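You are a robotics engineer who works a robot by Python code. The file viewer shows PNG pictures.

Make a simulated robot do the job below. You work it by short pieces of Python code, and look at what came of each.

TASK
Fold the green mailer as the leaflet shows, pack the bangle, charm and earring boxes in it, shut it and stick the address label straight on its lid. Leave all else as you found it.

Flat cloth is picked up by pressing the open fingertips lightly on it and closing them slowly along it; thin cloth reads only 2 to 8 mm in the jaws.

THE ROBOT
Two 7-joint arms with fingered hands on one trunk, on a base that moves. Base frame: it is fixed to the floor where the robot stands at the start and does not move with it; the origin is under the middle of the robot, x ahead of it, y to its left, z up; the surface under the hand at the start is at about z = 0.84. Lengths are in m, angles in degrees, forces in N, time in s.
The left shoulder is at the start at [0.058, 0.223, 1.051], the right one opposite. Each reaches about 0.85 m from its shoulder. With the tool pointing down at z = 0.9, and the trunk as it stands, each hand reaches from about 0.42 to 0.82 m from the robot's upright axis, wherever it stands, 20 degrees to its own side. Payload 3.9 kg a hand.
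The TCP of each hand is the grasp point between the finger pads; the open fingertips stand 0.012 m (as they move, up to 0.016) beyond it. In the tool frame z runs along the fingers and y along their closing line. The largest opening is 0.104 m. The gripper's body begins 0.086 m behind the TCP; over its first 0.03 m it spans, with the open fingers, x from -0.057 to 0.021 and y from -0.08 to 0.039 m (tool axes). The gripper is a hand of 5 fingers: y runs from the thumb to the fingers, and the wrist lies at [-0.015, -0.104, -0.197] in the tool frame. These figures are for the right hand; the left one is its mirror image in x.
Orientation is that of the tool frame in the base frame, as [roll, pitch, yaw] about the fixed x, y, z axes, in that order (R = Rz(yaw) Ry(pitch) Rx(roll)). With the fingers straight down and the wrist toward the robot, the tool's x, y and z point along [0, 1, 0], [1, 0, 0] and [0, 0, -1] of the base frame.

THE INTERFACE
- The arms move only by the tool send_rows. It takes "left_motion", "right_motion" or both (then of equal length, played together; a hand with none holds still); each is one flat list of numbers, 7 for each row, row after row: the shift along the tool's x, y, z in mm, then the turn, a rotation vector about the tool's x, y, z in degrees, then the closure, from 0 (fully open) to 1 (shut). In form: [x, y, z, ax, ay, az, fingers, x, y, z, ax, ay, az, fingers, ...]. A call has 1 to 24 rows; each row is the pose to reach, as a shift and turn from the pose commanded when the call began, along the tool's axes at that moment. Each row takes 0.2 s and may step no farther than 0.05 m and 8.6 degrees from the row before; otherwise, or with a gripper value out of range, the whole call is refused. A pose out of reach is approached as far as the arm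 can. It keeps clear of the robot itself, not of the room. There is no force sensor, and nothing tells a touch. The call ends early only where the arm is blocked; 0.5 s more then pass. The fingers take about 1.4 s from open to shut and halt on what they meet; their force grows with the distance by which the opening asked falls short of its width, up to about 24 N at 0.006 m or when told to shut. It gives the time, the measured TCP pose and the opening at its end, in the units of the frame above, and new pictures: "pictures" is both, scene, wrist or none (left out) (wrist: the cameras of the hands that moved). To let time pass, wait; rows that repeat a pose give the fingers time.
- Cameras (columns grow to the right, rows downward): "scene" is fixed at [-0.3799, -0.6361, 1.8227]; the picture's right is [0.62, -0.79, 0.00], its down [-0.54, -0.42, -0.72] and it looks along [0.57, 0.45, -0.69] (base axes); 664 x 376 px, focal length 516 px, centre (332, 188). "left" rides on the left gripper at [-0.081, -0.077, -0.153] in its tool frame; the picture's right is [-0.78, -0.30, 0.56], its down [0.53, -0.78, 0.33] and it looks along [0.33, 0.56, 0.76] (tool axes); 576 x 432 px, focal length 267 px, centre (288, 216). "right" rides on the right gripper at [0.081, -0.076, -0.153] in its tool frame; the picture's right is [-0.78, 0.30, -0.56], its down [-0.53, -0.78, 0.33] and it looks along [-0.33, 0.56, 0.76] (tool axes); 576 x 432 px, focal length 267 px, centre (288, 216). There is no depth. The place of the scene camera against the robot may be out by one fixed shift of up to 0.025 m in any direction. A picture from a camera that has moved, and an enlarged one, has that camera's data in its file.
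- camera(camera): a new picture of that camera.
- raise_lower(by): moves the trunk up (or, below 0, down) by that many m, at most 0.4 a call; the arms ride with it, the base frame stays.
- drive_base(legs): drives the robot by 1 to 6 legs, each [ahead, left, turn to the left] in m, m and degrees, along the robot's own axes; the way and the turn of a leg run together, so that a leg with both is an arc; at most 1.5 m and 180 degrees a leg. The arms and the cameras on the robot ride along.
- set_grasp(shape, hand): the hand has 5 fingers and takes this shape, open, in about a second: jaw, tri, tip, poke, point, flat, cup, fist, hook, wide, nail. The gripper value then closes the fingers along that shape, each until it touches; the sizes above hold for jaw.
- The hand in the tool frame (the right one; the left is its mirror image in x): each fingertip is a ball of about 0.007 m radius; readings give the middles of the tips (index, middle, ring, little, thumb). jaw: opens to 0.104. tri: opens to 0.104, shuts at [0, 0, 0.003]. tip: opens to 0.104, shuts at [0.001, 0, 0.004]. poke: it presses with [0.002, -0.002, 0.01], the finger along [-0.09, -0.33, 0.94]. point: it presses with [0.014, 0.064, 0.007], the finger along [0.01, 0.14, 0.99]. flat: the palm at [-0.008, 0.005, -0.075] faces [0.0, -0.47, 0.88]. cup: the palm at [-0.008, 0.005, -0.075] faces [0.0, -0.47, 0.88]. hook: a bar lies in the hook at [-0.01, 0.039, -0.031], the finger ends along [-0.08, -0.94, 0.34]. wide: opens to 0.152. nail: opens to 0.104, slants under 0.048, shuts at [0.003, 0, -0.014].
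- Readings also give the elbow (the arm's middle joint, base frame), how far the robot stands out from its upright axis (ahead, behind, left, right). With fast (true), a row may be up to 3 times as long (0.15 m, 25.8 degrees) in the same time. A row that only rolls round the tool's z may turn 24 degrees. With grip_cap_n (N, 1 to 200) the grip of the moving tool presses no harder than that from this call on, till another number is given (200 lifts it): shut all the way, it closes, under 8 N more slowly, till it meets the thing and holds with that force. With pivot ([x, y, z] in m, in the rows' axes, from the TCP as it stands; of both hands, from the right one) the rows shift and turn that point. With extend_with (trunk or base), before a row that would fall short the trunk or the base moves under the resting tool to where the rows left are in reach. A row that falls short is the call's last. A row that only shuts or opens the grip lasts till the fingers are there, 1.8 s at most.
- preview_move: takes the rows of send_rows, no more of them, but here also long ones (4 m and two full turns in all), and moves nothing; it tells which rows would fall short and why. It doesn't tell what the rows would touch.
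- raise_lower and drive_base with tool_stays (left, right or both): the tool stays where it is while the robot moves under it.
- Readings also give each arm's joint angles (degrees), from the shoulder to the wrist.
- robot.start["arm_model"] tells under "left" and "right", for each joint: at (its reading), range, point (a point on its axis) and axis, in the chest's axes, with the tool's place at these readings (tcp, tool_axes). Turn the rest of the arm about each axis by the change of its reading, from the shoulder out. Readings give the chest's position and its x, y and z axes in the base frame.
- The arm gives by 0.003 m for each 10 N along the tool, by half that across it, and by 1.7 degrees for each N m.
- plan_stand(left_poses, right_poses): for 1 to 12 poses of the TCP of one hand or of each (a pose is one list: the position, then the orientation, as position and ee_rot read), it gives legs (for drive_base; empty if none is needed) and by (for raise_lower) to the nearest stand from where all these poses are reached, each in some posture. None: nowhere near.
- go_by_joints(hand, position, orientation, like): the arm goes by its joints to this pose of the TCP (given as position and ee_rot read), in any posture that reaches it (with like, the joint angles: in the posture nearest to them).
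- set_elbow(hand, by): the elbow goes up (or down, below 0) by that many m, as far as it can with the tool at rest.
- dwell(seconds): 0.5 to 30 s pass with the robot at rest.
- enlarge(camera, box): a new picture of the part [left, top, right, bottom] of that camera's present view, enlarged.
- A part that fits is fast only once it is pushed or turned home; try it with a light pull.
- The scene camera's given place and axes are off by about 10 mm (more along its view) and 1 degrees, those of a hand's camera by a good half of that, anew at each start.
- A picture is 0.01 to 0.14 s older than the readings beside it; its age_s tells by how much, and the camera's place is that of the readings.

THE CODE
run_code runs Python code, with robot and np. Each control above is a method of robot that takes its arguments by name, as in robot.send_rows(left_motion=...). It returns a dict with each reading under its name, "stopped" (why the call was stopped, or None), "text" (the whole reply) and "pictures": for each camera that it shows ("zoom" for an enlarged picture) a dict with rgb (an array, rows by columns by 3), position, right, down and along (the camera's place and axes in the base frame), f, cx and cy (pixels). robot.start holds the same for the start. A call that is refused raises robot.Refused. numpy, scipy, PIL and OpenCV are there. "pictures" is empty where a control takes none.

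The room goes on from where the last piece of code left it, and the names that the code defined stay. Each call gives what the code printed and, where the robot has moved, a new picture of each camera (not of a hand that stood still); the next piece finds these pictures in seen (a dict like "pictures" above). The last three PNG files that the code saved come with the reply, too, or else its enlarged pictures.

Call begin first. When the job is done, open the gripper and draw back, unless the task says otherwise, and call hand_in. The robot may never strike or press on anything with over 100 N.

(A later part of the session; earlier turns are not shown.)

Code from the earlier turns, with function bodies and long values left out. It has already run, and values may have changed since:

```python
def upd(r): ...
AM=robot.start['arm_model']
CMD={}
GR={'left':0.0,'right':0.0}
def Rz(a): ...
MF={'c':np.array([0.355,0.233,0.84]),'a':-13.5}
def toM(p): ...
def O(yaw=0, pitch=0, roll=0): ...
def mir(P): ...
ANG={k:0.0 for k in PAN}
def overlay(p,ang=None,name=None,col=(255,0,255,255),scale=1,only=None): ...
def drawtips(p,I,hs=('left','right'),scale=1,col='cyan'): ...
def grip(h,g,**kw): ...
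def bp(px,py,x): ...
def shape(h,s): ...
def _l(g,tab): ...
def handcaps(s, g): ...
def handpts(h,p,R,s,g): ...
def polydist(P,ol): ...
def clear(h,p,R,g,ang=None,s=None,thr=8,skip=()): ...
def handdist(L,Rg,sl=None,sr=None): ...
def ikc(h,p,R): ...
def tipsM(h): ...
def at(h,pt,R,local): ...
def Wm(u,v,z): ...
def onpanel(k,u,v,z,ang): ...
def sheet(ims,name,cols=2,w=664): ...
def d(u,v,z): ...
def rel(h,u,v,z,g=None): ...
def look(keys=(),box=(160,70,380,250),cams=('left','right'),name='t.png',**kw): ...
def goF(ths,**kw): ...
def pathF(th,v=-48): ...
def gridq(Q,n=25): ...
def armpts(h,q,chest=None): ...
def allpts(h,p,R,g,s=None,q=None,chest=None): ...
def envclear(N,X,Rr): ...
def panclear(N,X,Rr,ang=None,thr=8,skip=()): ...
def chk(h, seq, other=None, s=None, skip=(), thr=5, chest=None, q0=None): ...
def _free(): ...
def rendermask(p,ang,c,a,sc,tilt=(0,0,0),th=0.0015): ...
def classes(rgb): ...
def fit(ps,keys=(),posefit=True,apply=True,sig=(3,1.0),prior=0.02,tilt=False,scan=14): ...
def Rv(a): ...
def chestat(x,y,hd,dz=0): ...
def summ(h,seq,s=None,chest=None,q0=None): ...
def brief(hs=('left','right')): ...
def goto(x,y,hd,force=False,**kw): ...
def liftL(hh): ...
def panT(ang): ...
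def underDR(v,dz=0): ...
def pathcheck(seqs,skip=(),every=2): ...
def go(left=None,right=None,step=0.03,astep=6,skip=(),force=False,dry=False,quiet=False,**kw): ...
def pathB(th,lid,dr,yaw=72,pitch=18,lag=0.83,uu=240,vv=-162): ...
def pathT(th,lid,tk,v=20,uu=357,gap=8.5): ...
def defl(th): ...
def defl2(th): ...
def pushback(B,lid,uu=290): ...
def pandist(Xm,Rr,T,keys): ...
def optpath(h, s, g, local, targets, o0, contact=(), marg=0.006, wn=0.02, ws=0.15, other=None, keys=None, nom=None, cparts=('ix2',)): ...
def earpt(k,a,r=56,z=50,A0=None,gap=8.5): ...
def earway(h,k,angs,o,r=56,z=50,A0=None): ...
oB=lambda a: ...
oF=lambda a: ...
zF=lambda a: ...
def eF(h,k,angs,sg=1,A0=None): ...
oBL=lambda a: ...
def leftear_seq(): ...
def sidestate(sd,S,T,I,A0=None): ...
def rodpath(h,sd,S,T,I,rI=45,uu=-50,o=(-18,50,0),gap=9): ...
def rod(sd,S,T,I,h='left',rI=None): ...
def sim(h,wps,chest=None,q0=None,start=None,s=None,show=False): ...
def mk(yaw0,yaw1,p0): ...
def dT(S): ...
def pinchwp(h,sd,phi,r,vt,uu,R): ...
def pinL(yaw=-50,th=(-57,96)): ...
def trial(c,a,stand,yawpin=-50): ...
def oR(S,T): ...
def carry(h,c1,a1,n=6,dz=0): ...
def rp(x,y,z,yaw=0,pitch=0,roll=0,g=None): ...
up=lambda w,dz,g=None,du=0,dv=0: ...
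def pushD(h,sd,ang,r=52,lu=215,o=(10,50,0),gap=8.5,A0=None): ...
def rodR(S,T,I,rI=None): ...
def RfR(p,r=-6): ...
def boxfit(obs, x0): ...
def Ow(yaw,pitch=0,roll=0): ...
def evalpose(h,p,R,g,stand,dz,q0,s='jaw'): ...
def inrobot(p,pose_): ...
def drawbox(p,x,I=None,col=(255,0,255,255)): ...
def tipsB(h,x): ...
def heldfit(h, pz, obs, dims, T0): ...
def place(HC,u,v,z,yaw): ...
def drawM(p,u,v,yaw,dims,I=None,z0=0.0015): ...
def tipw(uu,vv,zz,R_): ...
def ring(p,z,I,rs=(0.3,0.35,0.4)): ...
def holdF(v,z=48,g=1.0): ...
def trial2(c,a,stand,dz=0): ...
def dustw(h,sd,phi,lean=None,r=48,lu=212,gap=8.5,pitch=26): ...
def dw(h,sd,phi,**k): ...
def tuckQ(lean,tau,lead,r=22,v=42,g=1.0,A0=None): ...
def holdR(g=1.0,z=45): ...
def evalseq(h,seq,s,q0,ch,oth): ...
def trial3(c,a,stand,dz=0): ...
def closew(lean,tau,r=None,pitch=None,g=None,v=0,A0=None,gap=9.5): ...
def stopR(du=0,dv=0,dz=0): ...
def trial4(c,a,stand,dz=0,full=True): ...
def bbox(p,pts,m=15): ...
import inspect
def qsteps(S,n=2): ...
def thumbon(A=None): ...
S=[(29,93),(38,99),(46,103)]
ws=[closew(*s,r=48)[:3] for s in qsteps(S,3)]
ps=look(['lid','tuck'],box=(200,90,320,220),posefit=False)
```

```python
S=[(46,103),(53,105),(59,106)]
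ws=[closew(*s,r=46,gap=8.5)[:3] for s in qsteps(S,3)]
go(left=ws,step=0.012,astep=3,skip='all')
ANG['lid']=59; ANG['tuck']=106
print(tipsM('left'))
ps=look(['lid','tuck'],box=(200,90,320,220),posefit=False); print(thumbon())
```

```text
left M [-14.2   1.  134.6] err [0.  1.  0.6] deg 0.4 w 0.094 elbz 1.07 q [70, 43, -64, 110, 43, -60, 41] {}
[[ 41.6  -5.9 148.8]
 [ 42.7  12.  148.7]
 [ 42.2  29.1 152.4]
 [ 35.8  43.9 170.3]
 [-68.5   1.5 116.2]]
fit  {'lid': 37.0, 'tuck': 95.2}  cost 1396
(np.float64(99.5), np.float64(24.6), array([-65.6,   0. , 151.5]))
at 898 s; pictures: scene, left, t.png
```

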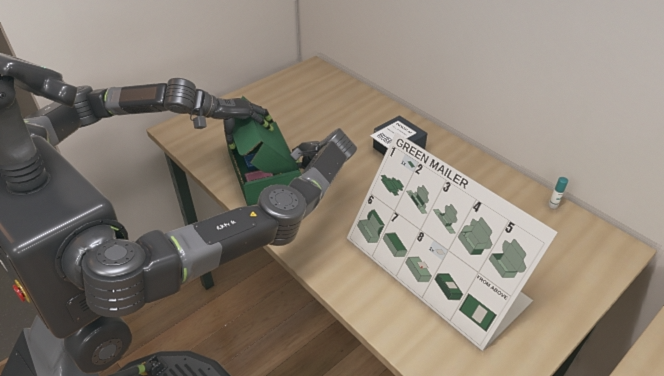

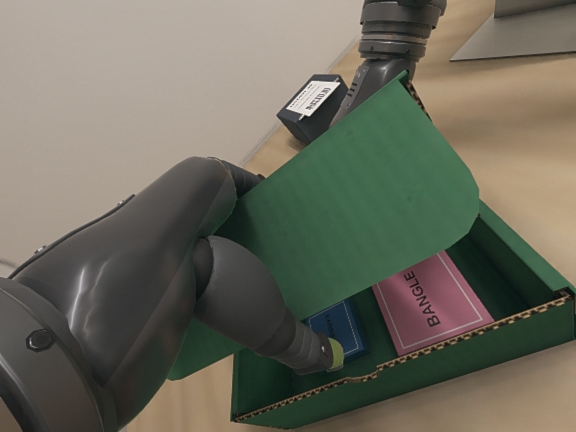

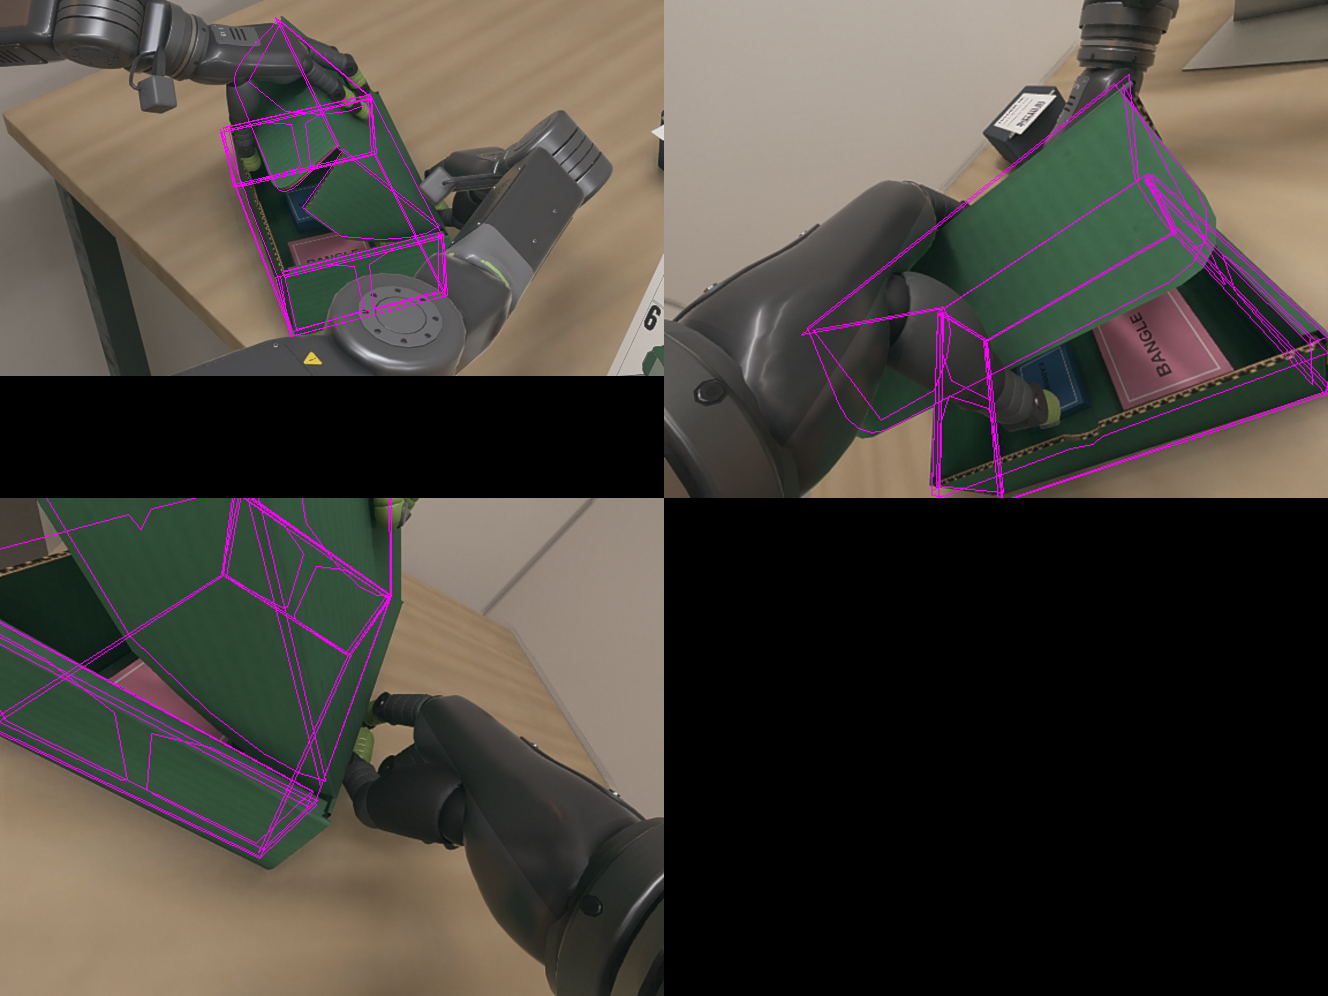

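```python
ANG['lid']=42; ANG['tuck']=98; MF['c']=MF['c']+d(8,0,0)
fit(ps,['lid','tuck']); print(MF, thumbon())
sheet([overlay(p) for p in ps],'t.png')
print(tipsM('right')); print(tipsM('left'))
chk('left',[('now',*CMD['left'],GR['left'],ANG)],thr=15)
chk('right',[('now',*CMD['right'],GR['right'],ANG)],thr=15)
```

```text
fit du -0.5 dv -0.3 dyaw -0.26 {'lid': 39.3, 'tuck': 86.8}  cost 848
{'c': array([0.3748, 0.2012, 0.8432]), 'a': np.float64(-31.36391258187701)} (np.float64(96.5), np.float64(30.5), array([-75.2,   0. , 154.1]))
[[ 82.6 -12.4  34.9]
 [118.9 -86.9  77.2]
 [134.  -88.6  80.3]
 [146.3 -89.6  80.4]
 [ 85.1 -46.8  57.7]]
[[ 34.1  -5.5 148.8]
 [ 35.2  12.4 148.7]
 [ 34.5  29.6 152.4]
 [ 28.1  44.3 170.3]
 [-76.    1.5 116.2]]
now [-22, 0, 134] {'lid': ('f30', 0, 'out'), 'tuck': ('th1', -5, 'out')} {} other (77, 'ix2', 'ix0') q [69, 43, -64, 110, 43, -59, 41] 
now [100, -75, 24] {'B': ('th2', -3, 'out'), 'lid': ('ix0', 4, 'out'), 'eBR': ('th0', 13, 'in'), 'TR': ('th0', 15, 'in'), 'DR': ('th0', 13, 'in')} {} other (77, 'ix0', 'ix2') q [79, 8, -79, 31, 118, -60, -56] 
at 898 s; pictures: t.png
```

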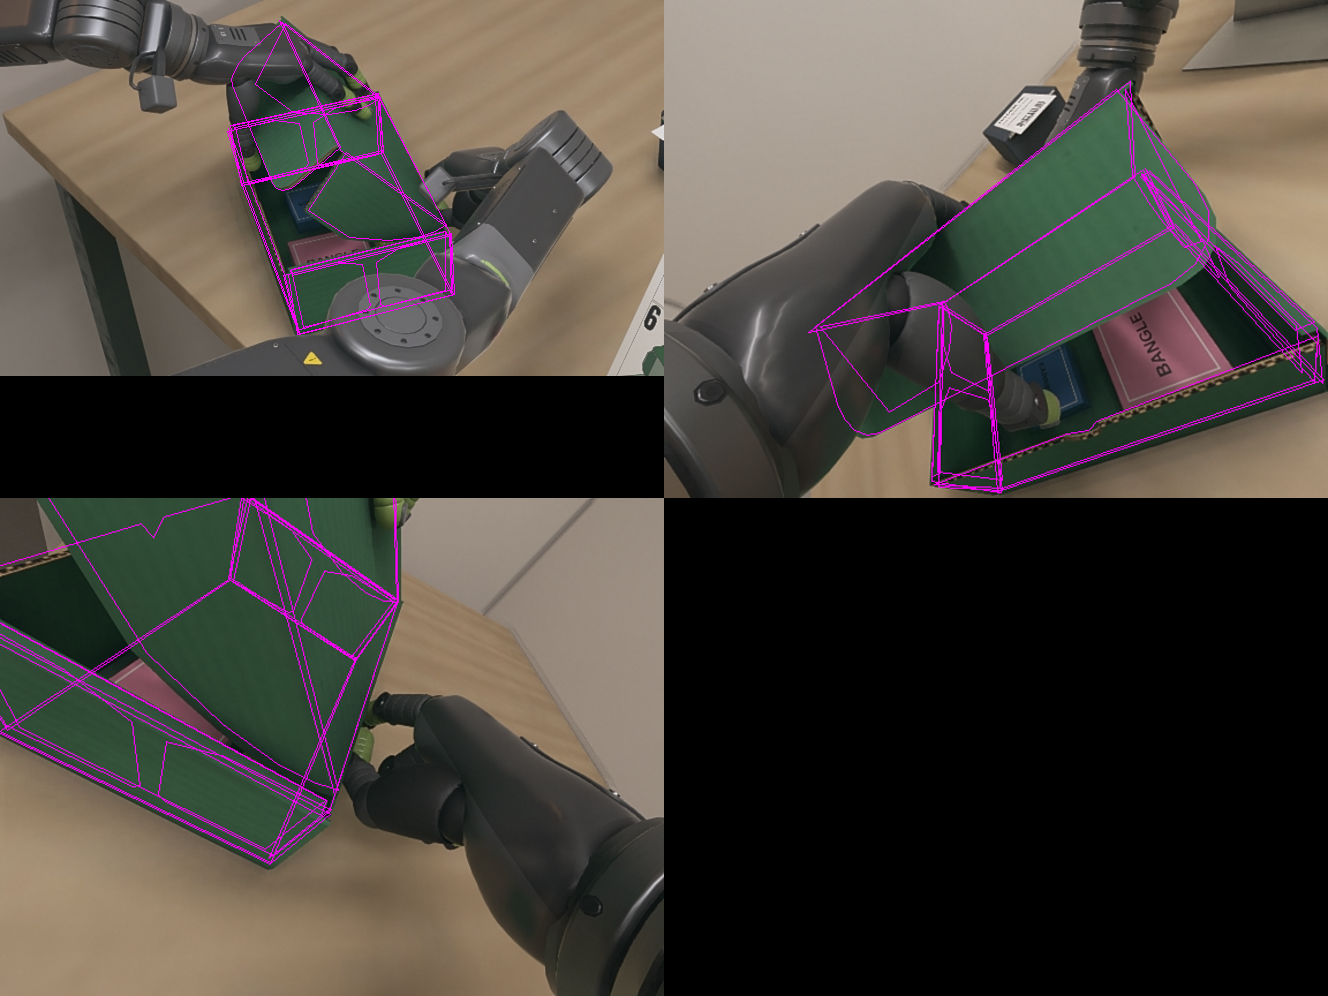

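```python
go(left=[rel('left',3,0,60),rel('left',12,0,110),rel('left',20,0,165)],step=0.015,skip='all')
ANG['lid']=10; ANG['tuck']=63
ps=look(['lid','tuck'],box=(190,50,350,220)); print(MF)
```

```text
left M [ -1.7   1.3 298.5] err [-0.   1.1 -0.5] deg 0.3 w 0.0975 elbz 1.16 q [89, 36, -59, 99, 61, -74, 34] {}
fit du -0.1 dv 0.5 dyaw 0.73 {'lid': 30.0, 'tuck': 1.2}  cost 971
{'c': array([0.375 , 0.2017, 0.8432]), 'a': np.float64(-30.63456705820053)}
at 903 s; pictures: scene, left, t.png
```

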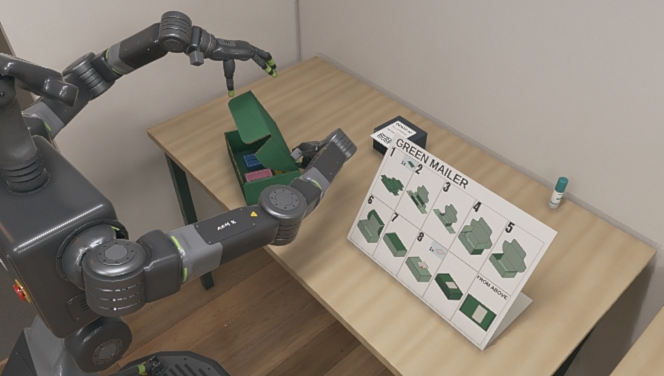

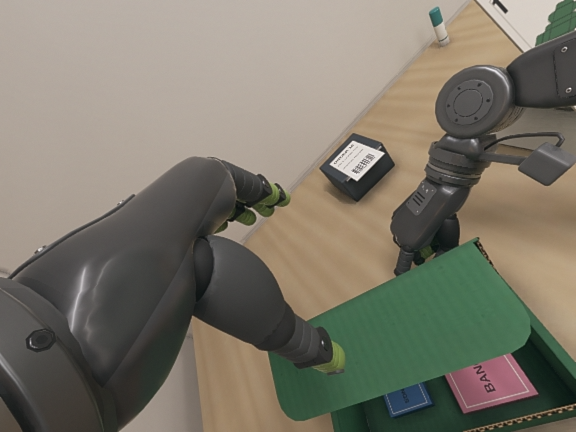

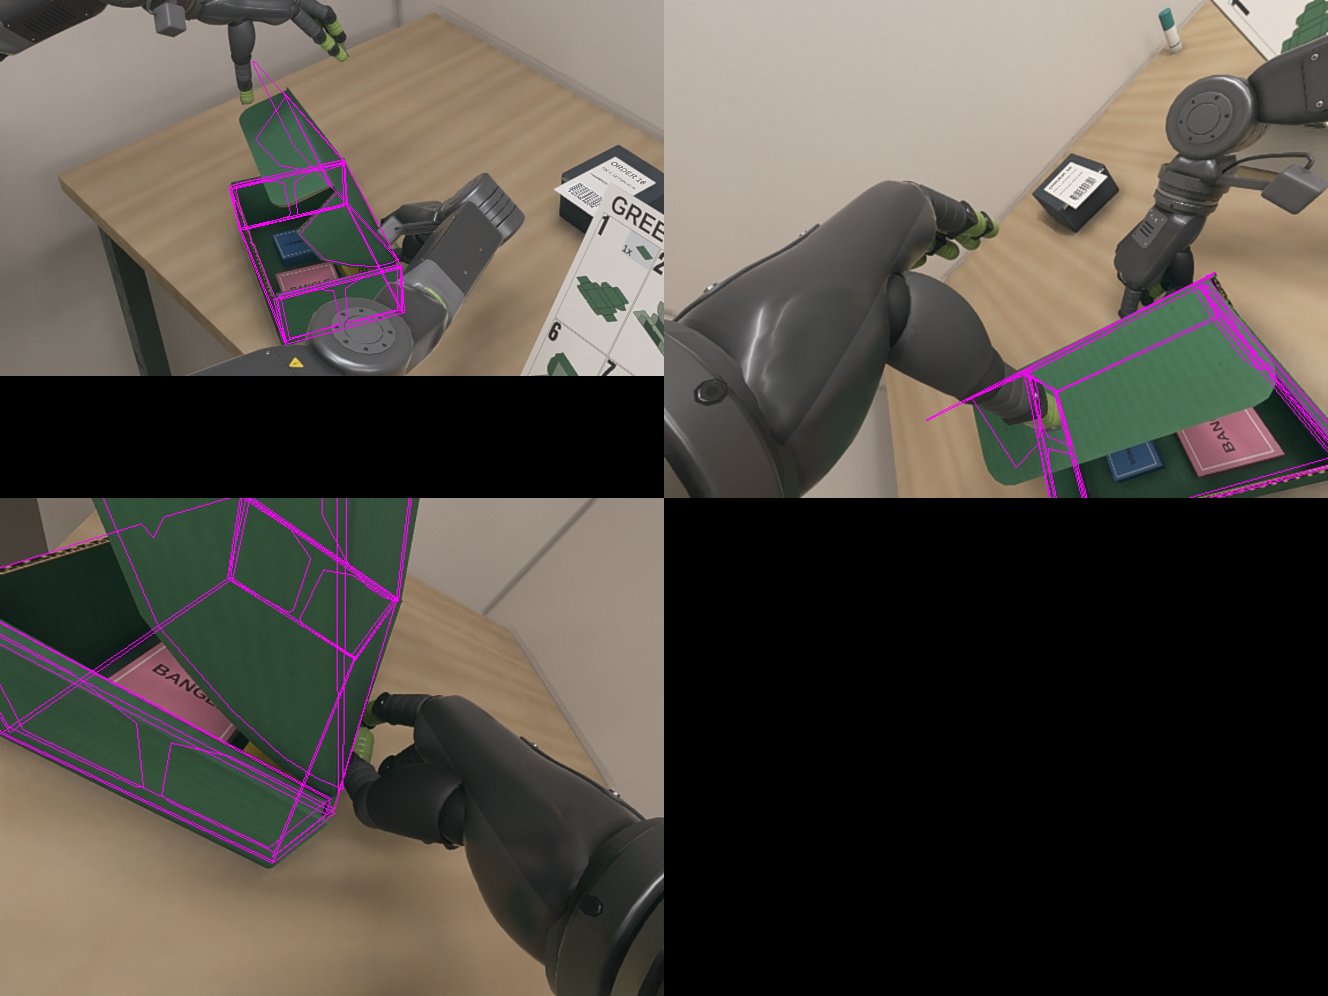

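```python
ANG['lid']=28; ANG['tuck']=70
fit(ps,['lid','tuck']); print(MF)
sheet([overlay(p) for p in ps],'t.png')
def closeC(lean,tau,r,pitch,gap=8.3,fg=8.3,v=0,A0=None):
    A=dict(A0 or ANG); A['lid']=lean+(90-A['B']); A['tuck']=tau
    th=onpanel('tuck',306+r,v,-gap,A); R=O(0,pitch,0); Rm=Rz(MF['a']).T@R
    c=onpanel('tuck',306,v,0,A); n=np.array([np.cos(np.radians(lean)),0,np.sin(np.radians(lean))])
    base=th+Rm@np.array([0,0,1.5])
    D=(fg-(base-c)@n)/(Rm[:,1]@n); g=float(np.clip((117-D)/102,0,1))
    s=np.linalg.norm((base+Rm[:,1]*D-fg*n-c)[[0,2]])
    A['s']=s
    return at('left',th,R,(0,-(59-51*g),2.3)),R,g,A
SC=[(27,70,54,-12),(32,85,52,-10),(38,96,50,-6),(46,102,48,0),(54,105,47,7),(60,106,46,12),(66,105,46,17),(71,103,46,20)]
seq=[(s,*closeC(*s)) for s in SC]
for x in seq: print(x[0],'g %.2f s %.0f'%(x[3],x[4]['s']),np.round(onpanel('tuck',380,0,0,x[4]),1))
q=chk('left',seq,thr=12); print(AM['left']['range'])
```

```text
fit du 0.4 dv -0.2 dyaw -0.69 {'lid': 29.8, 'tuck': 81.1}  cost 795
{'c': array([0.3752, 0.2013, 0.8432]), 'a': np.float64(-31.322891197954803)}
(27, 70, 54, -12) g 0.43 s 21 [-63.2   0.  203.6]
(32, 85, 52, -10) g 0.35 s 43 [-67.    0.  172.6]
(38, 96, 50, -6) g 0.33 s 56 [-67.2   0.  145.8]
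(46, 102, 48, 0) g 0.33 s 63 [-68.7   0.  120.4]
(54, 105, 47, 7) g 0.33 s 66 [-69.5   0.   98.1]
(60, 106, 46, 12) g 0.33 s 68 [-69.4   0.   82.2]
(66, 105, 46, 17) g 0.31 s 69 [-70.2   0.   66.9]
(71, 103, 46, 20) g 0.27 s 73 [-71.2   0.   54.2]
(27, 70, 54, -12) [-7, 0, 209] {'lid': ('ix2', 0, 'out'), 'tuck': ('th2', -1, 'out')} {} other (109, 'ix2', 'palm') q [90, 25, -65, 78, 72, -90, 24] 
(32, 85, 52, -10) [-10, 0, 185] {'lid': ('ix2', 0, 'out'), 'tuck': ('th2', -1, 'out')} {} other (94, 'ix2', 'palm') q [87, 27, -65, 83, 69, -87, 26] 
(38, 96, 50, -6) [-14, 0, 166] {'lid': ('ix2', 0, 'out'), 'tuck': ('th2', -1, 'out')} {} other (87, 'ix2', 'ix0') q [83, 30, -65, 89, 66, -82, 28] 
(46, 102, 48, 0) [-20, 0, 149] {'lid': ('f22', 0, 'out'), 'tuck': ('th2', -1, 'out')} {} other (83, 'ix2', 'ix0') q [79, 35, -65, 96, 61, -76, 32] 
(54, 105, 47, 7) [-26, 0, 134] {'lid': ('f22', 0, 'out'), 'tuck': ('th2', -1, 'out')} {} other (83, 'ix2', 'ix0') q [74, 39, -65, 104, 54, -69, 35] 
(60, 106, 46, 12) [-30, 0, 122] {'lid': ('f22', 0, 'out'), 'tuck': ('th2', -1, 'out')} {} other (82, 'ix2', 'ix0') q [70, 42, -64, 108, 48, -64, 38] 
(66, 105, 46, 17) [-33, 0, 111] {'lid': ('f22', 0, 'out'), 'tuck': ('th2', -1, 'out')} {} other (81, 'ix2', 'ix0') q [65, 44, -64, 111, 41, -59, 41] 
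(71, 103, 46, 20) [-35, 0, 101] {'F': ('th2', 3, 'in'), 'lid': ('f22', 0, 'out'), 'tuck': ('th2', -1, 'out')} {} other (78, 'ix2', 'ix0') q [62, 46, -63, 113, 36, -55, 43] 
[[-66.0, 170.0], [-23.0, 147.0], [-147.0, 147.0], [2.0, 144.0], [-164.0, 164.0], [-115.0, 115.0], [-172.0, 172.0]]
at 903 s; pictures: t.png
```

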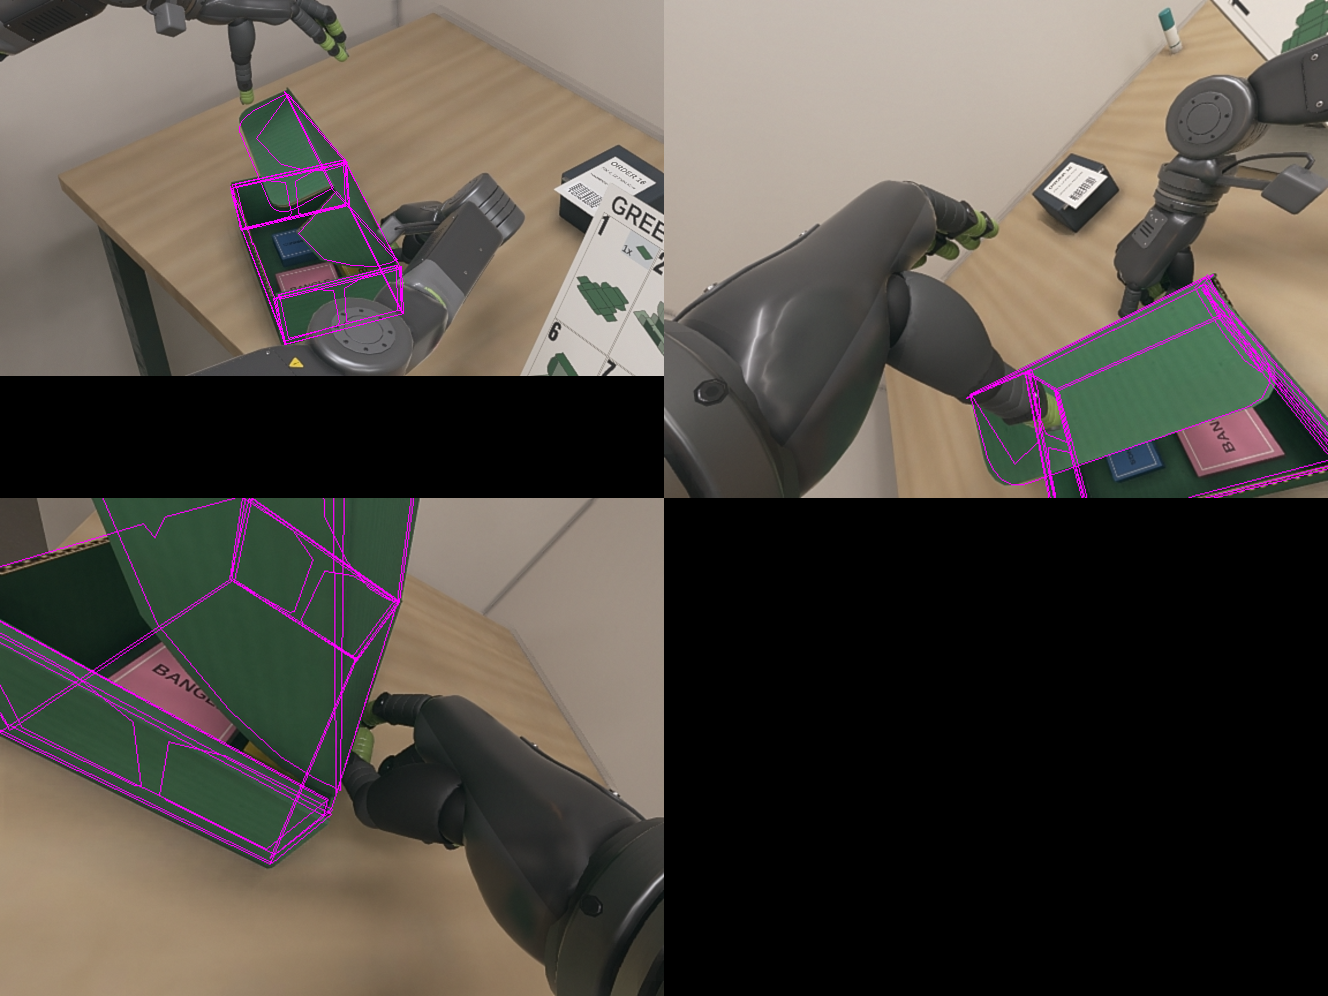

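```python
from scipy.optimize import brentq
def closeG(lean,tau,r,g=0.33,**kw):
    f=lambda p: closeC(lean,tau,r,p,**kw)[2]-g
    p=brentq(f,lean-65,lean-30); return closeC(lean,tau,r,p,**kw)+(p,)
SG=[(29,81,51),(38,92,49),(46,99,47),(52,102,46),(56,103,46),(60,103.5,46),(66,102.5,46),(71,100,46)]
for s in SG:
    x=closeG(*s); print(s,'pitch %.1f s %.0f'%(x[4],x[3]['s']),np.round(onpanel('tuck',380,0,0,x[3]),1))
w0=closeG(*SG[0])[:3]; w0=(w0[0],w0[1],0.33)
G=lambda s:(*closeG(*s)[:2],0.33)
go(left=[up(w0,70),up(w0,12)])
go(left=[w0]+[G(s) for s in qsteps(SG[:5],2)],step=0.012,astep=3,skip='all')
ANG['lid']=57; ANG['tuck']=103
print(tipsM('left'))
ps=look(['lid','tuck'],box=(200,90,320,220),posefit=False); print(thumbon())
```

```text
(29, 81, 51) pitch -16.5 s 44 [-63.9   0.  184.9]
(38, 92, 49) pitch -7.3 s 54 [-70.7   0.  149.6]
(46, 99, 47) pitch -0.7 s 61 [-72.    0.  122.6]
(52, 102, 46) pitch 4.3 s 64 [-72.3   0.  104.8]
(56, 103, 46) pitch 8.3 s 65 [-72.5   0.   93.8]
(60, 103.5, 46) pitch 12.3 s 65 [-72.5   0.   83. ]
(66, 102.5, 46) pitch 18.3 s 64 [-73.4   0.   67.5]
(71, 100, 46) pitch 23.4 s 62 [-75.    0.   54.7]
left M [ -3.3   1.4 203.2] err [0.7 1.4 0.4] deg 0.2 w 0.0692 elbz 1.16 q [92, 22, -68, 72, 74, -92, 21] {}
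left M [-28.5   2.1 132.7] err [0.3 2.1 1.4] deg 0.4 w 0.07 elbz 1.09 q [74, 41, -66, 105, 54, -67, 36] {}
[[ 13.5  -3.7 135.2]
 [ 14.2  13.4 134.9]
 [ 13.5  30.5 138.6]
 [ 13.8  45.1 151.5]
 [-70.2   2.3 123.7]]
fit  {'lid': 57.0, 'tuck': 99.5}  cost 382
(np.float64(45.7), np.float64(5.8), array([-76.7,   0. ,  95.5]))
at 910 s; pictures: scene, left, t.png
```

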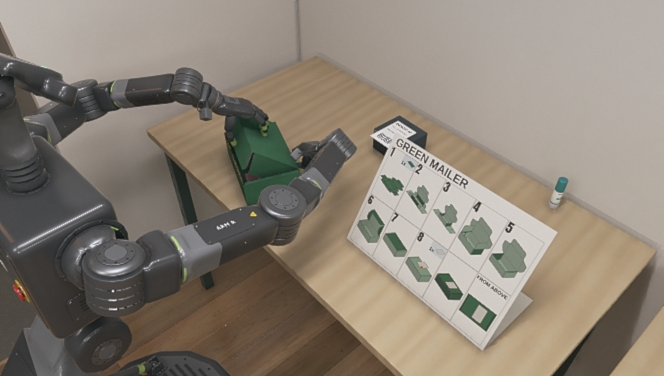

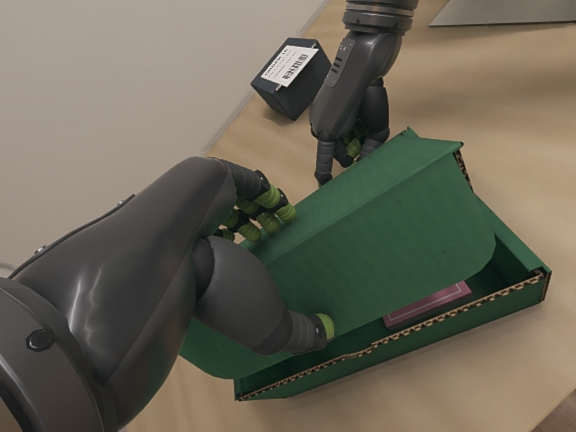

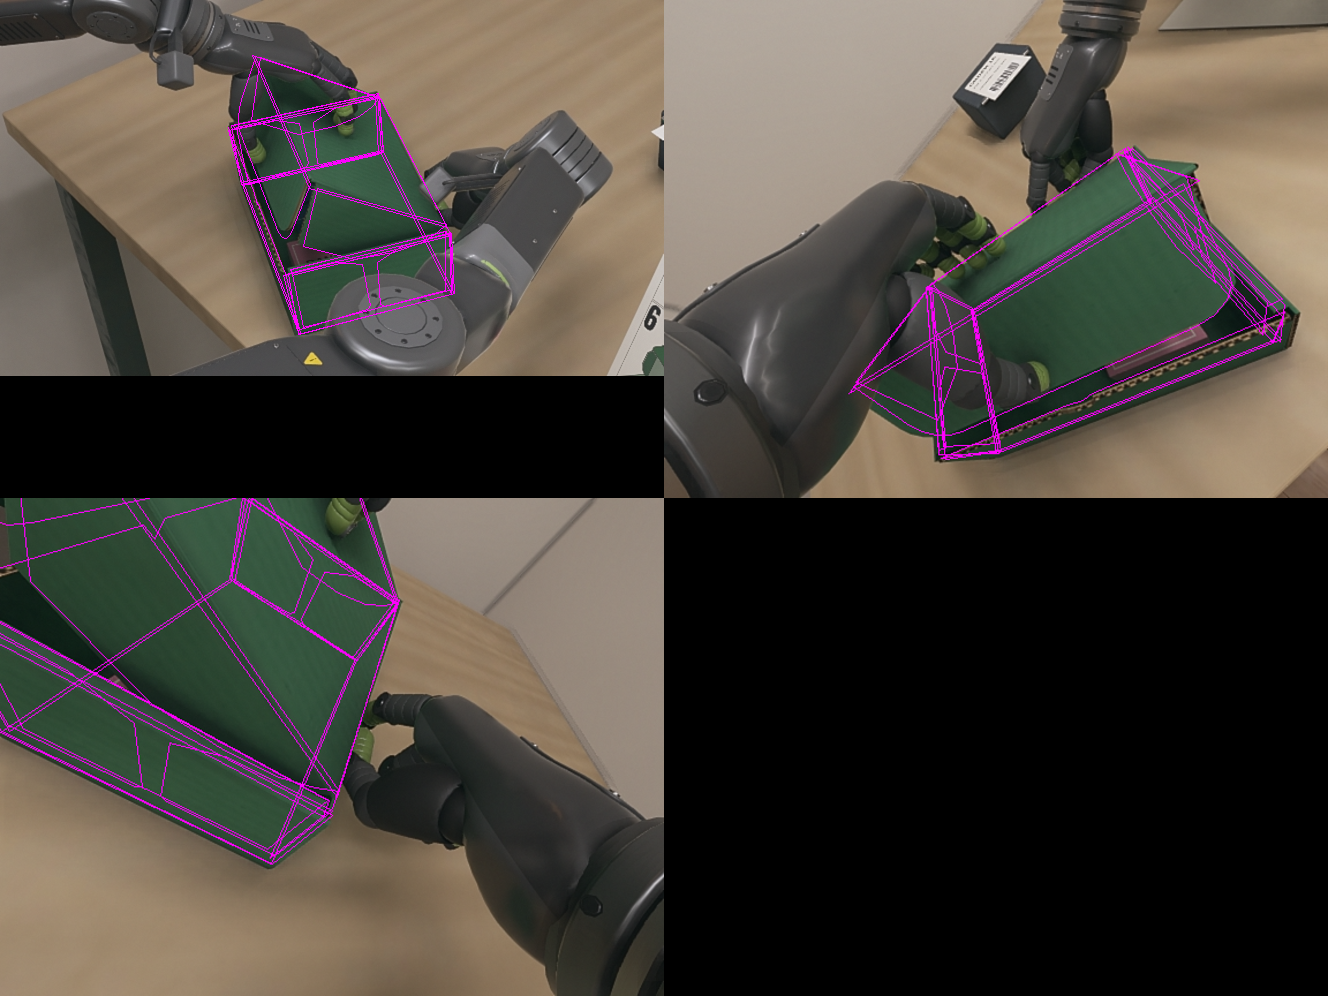

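```python
S=[(56,103,46),(60,104,46),(66,103.5,46),(70,102,46)]
go(left=[G(s) for s in qsteps(S,2)],step=0.012,astep=3,skip='all')
ANG['lid']=71; ANG['tuck']=99
print(tipsM('left'))
ps=look(['lid','tuck'],box=(200,90,320,220),posefit=False); print(thumbon())
```

```text
left M [-38.4   1.1 105.7] err [0.6 1.1 1.7] deg 0.2 w 0.0686 elbz 1.05 q [63, 48, -66, 114, 34, -52, 46] {}
[[  0.8  -4.9 117.5]
 [  0.8  11.7 117.4]
 [ -3.2  29.3 120. ]
 [ -6.5  43.9 131.5]
 [-76.7   1.1  87.5]]
fit  {'lid': 70.1, 'tuck': 100.4}  cost 233
(np.float64(46.9), np.float64(6.5), array([-75.2,   0. ,  59.7]))
at 912 s; pictures: scene, left, t.png
```

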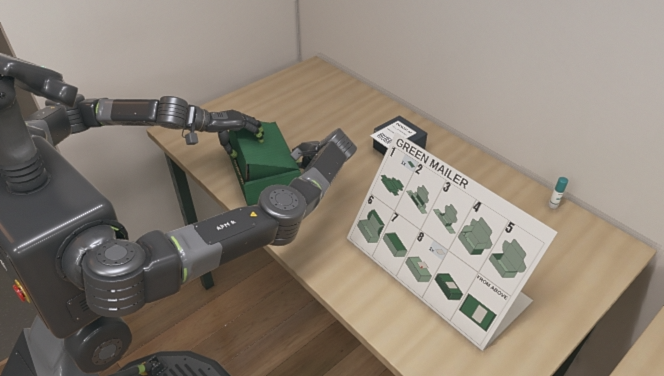

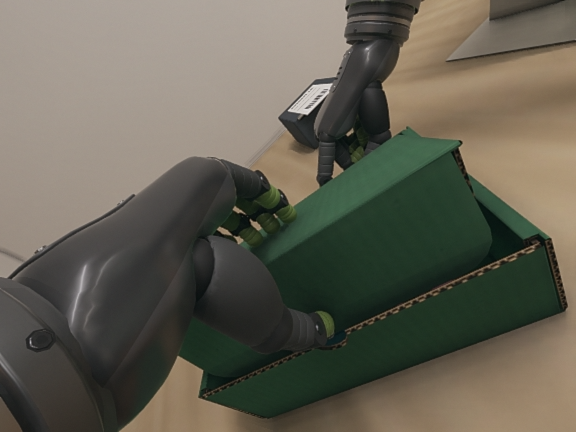

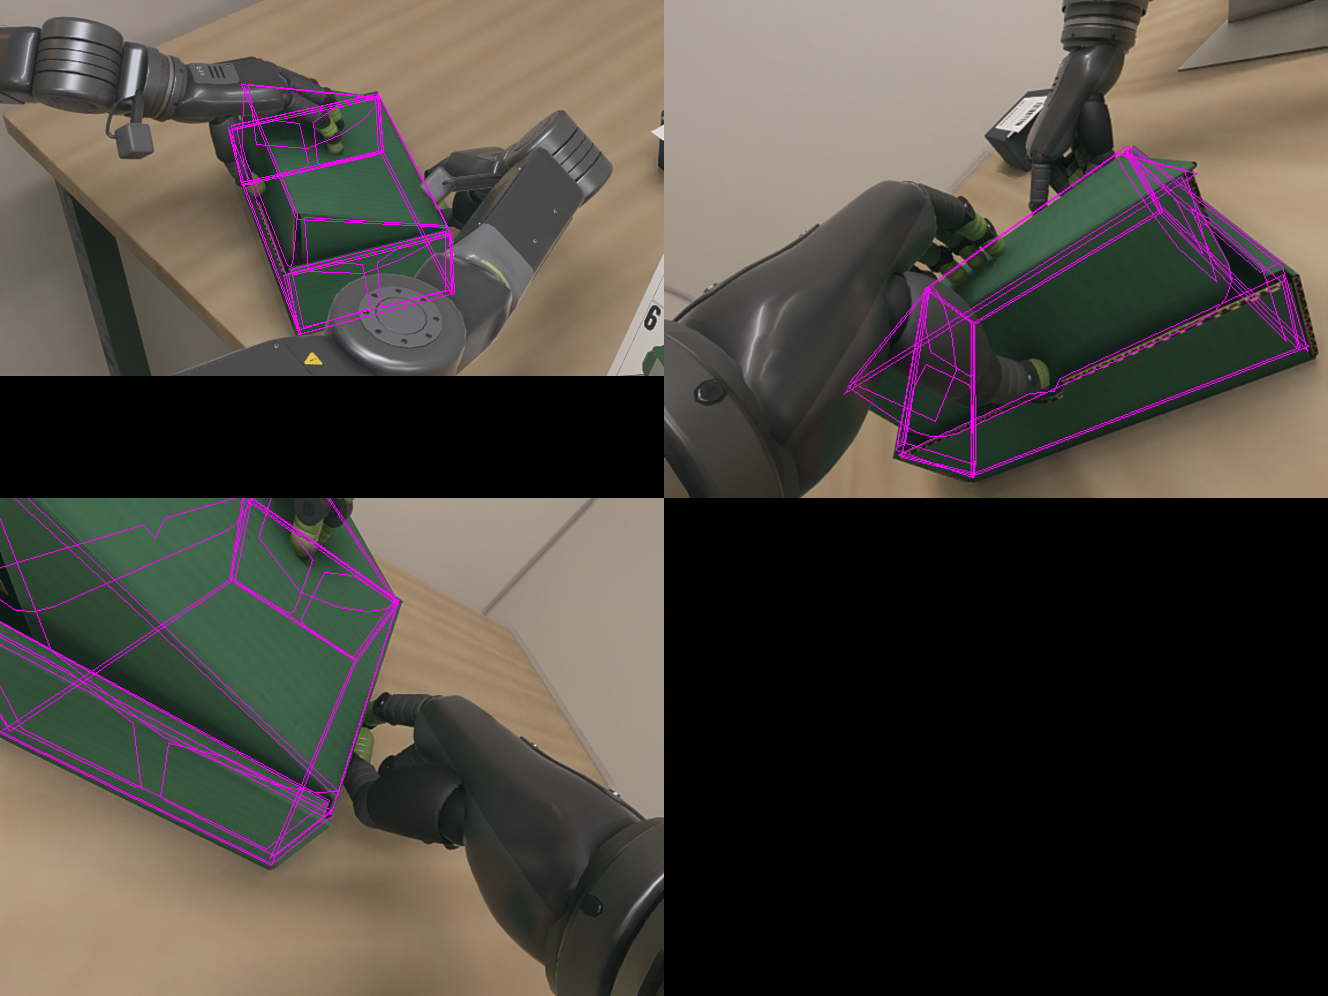

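```python
def pressw(lean,s,pitch,g,gap=8.0,v=0):
    A=dict(ANG); A['lid']=lean+(90-A['B']); A['tuck']=float(np.interp(lean,[70,90],[99,90]))
    pt=onpanel('lid',306-s-3,v,-gap,A); R=O(0,pitch,0)
    return at('left',pt,R,(0,59-51*g,3.8)),R,g,A
print(np.round(toM(pressw(69.5,64,22.4,0.33)[0])*1000,1),np.round(toM(CMD['left'][0])*1000,1))
P=[(70,63,19,0.22),(71,63,14,0.1),(73,63,11,0.0),(78,62,10,0),(84,61,10,0),(90,60,10,0)]
chk('left',[(s,*pressw(*s)) for s in P],thr=15)
go(left=[pressw(*s)[:3] for s in P[:5]],step=0.008,astep=3,skip='all')
ANG['lid']=85; ANG['tuck']=93
print(tipsM('left'))
ps=look(['lid','tuck'],box=(200,90,320,220),posefit=False)
```

```text
[-37.   0. 103.] [-39.1  -0.  104. ]
(70, 63, 19, 0.22) [-44, 0, 103] {'F': ('th2', 5, 'out'), 'lid': ('f22', -1, 'out'), 'tuck': ('th2', 8, 'out')} {} other (85, 'ix2', 'ix0') q [65, 47, -66, 114, 37, -55, 45] 
(71, 63, 14, 0.1) [-52, 0, 105] {'lid': ('f22', -1, 'out')} {} other (86, 'ix2', 'ix0') q [68, 47, -67, 113, 44, -60, 43] 
(73, 63, 11, 0.0) [-58, 0, 104] {'lid': ('f22', -1, 'out')} {} other (86, 'ix2', 'ix0') q [69, 47, -67, 113, 47, -63, 41] 
(78, 62, 10, 0) [-62, 0, 98] {'lid': ('f22', -1, 'out')} {} other (87, 'ix2', 'ix0') q [69, 47, -67, 113, 47, -63, 41] 
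(84, 61, 10, 0) [-65, 0, 89] {'lid': ('f22', -1, 'out')} {} other (88, 'ix2', 'ix0') q [68, 47, -68, 114, 46, -62, 42] 
(90, 60, 10, 0) [-67, 0, 80] {'lid': ('f22', -1, 'out')} {} other (88, 'ix2', 'ix1') q [66, 47, -68, 114, 45, -61, 42] 
left M [-63.2   1.5  88.7] err [ 1.8  1.5 -0.7] deg 0.2 w 0.1016 elbz 1.07 q [68, 47, -68, 113, 46, -62, 41] {}
[[  -6.1   -5.5   96.2]
 [  -1.4   12.9   96.2]
 [  -4.7   29.3   99.8]
 [ -10.5   44.   117.5]
 [-122.4    1.5   76.9]]
fit  {'lid': 80.8, 'tuck': 89.8}  cost 200
at 915 s; pictures: scene, right, left, t.png
```

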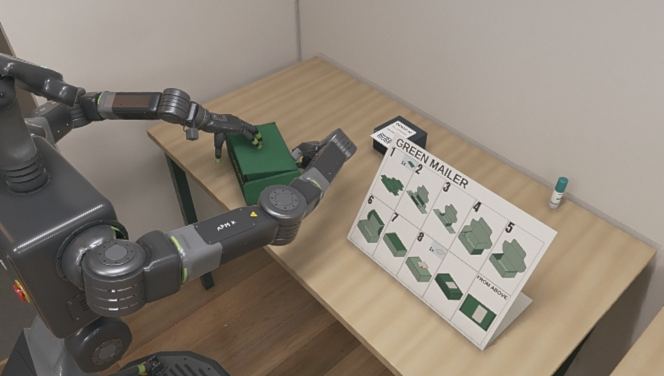

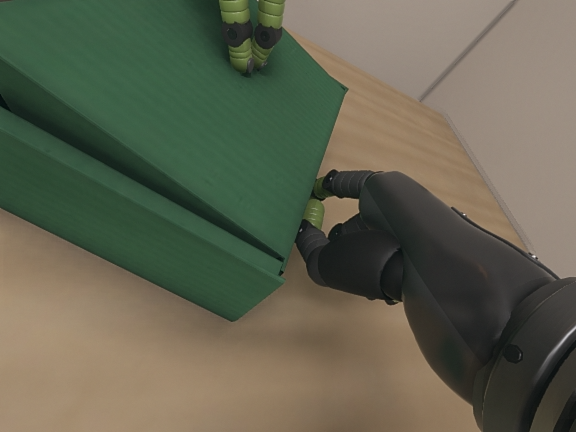

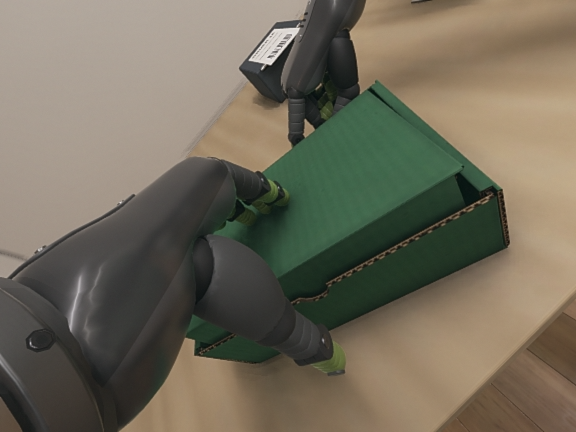

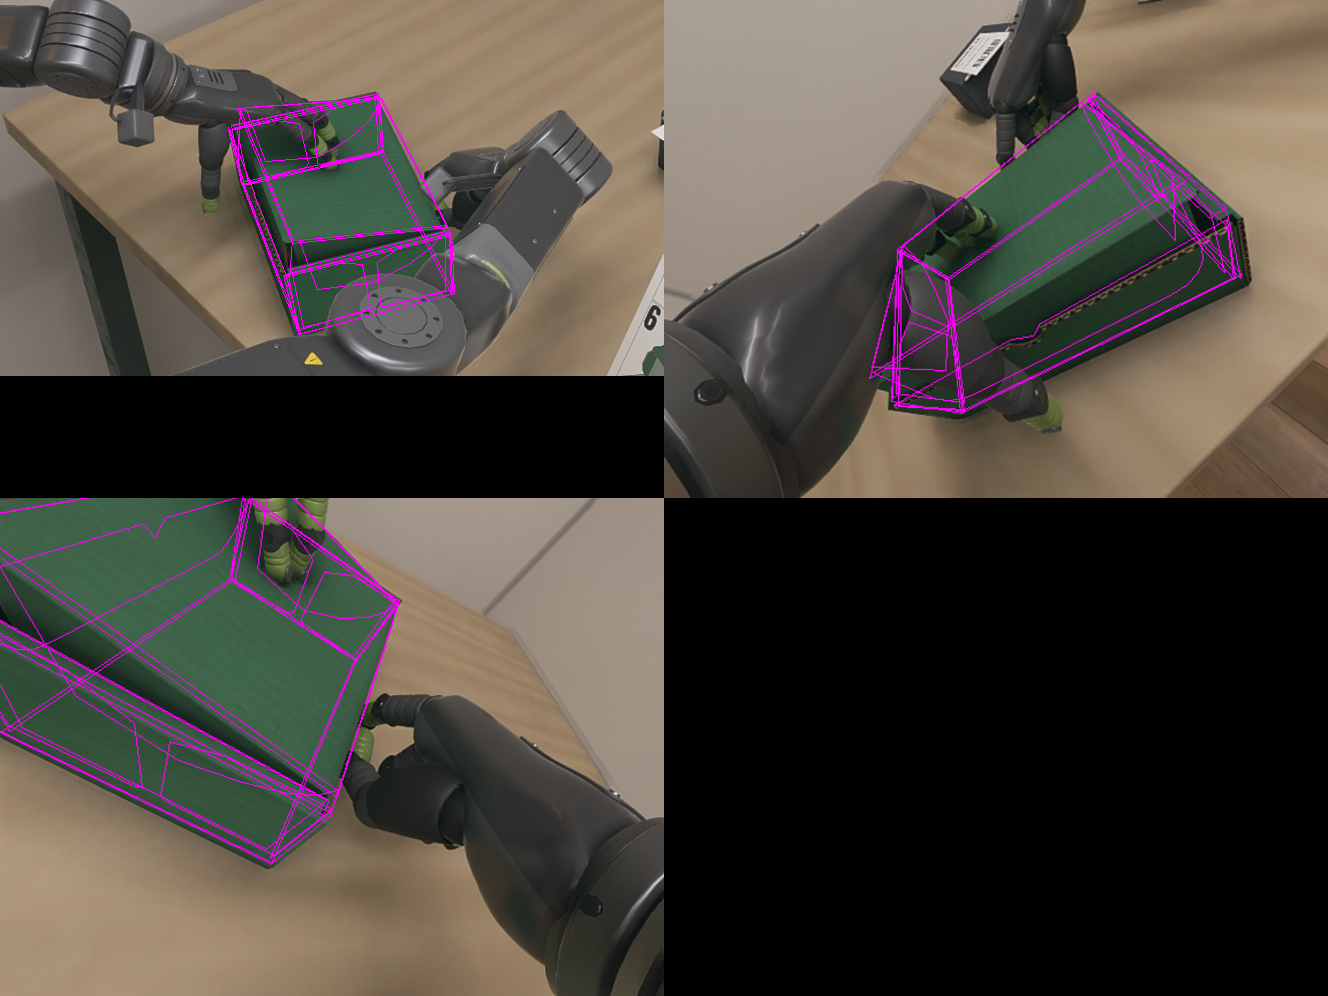

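```python
go(left=[pressw(87,61,10,0)[:3],pressw(92,61,10,0)[:3]],step=0.004,astep=3,skip='all')
ANG['lid']=89; ANG['tuck']=90
print(tipsM('left'))
ps=look(['lid'],box=(200,90,320,220),posefit=False)
```

```text
left M [-66.4   1.5  78.6] err [0.2 1.5 1.1] deg 0.1 w 0.1012 elbz 1.06 q [66, 47, -68, 113, 45, -61, 42] {}
[[ -18.6   -4.1   82.8]
 [  -8.3   12.6   84.5]
 [  -7.9   29.5   89.7]
 [ -13.8   44.1  107.4]
 [-125.2    1.7   66.2]]
fit  {'lid': 119.0}  cost 515
at 916 s; pictures: scene, left, t.png
```

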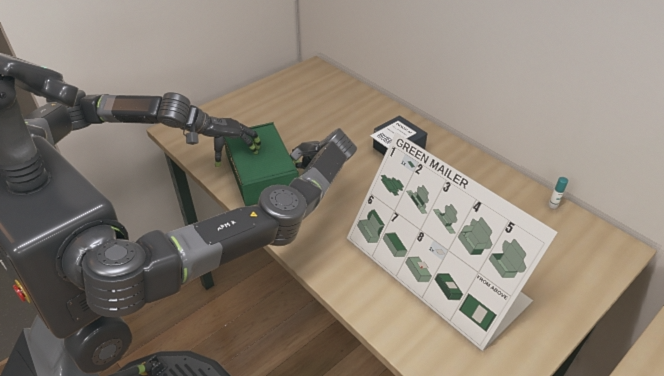

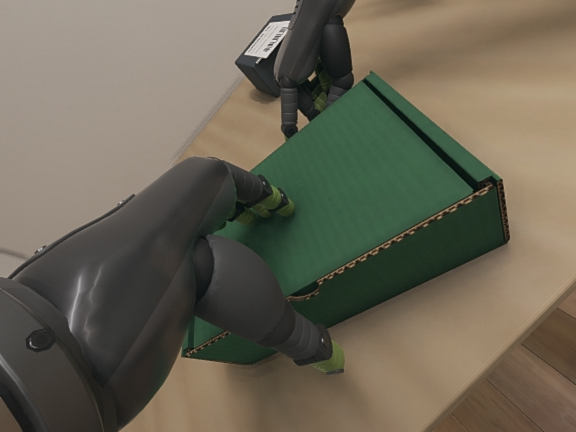

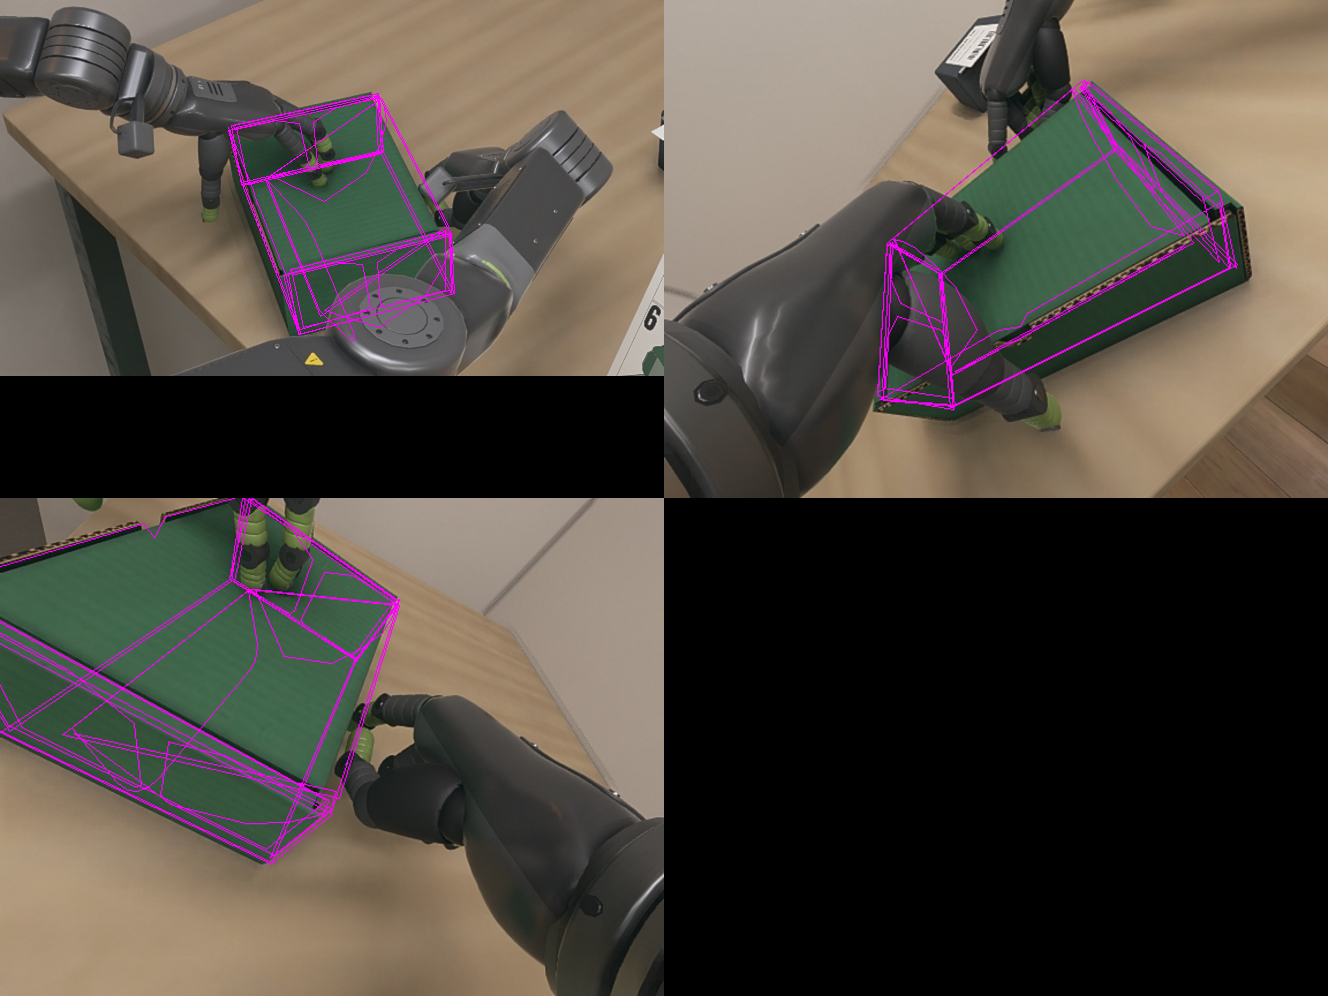

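```python
ANG['lid']=90; ANG['tuck']=90; ANG['B']=90; ANG['F']=88
upd(robot.dwell(seconds=4))
go(left=[rel('left',0,0,20),rel('left',-20,0,70)],step=0.008,skip='all')
upd(robot.dwell(seconds=2))
ps=look([],box=(200,90,320,220))
sheet([p['rgb'] for p in ps],'r.png')
```

```text
left M [-87.6   1.1 147.3] err [-1.   1.1 -0.2] deg 0.2 w 0.1023 elbz 1.09 q [74, 50, -65, 119, 54, -68, 42] {}
fit du -6.1 dv 0.3 dyaw -0.24 {}  cost 136
at 925 s; pictures: scene, left, t.png, r.png
```

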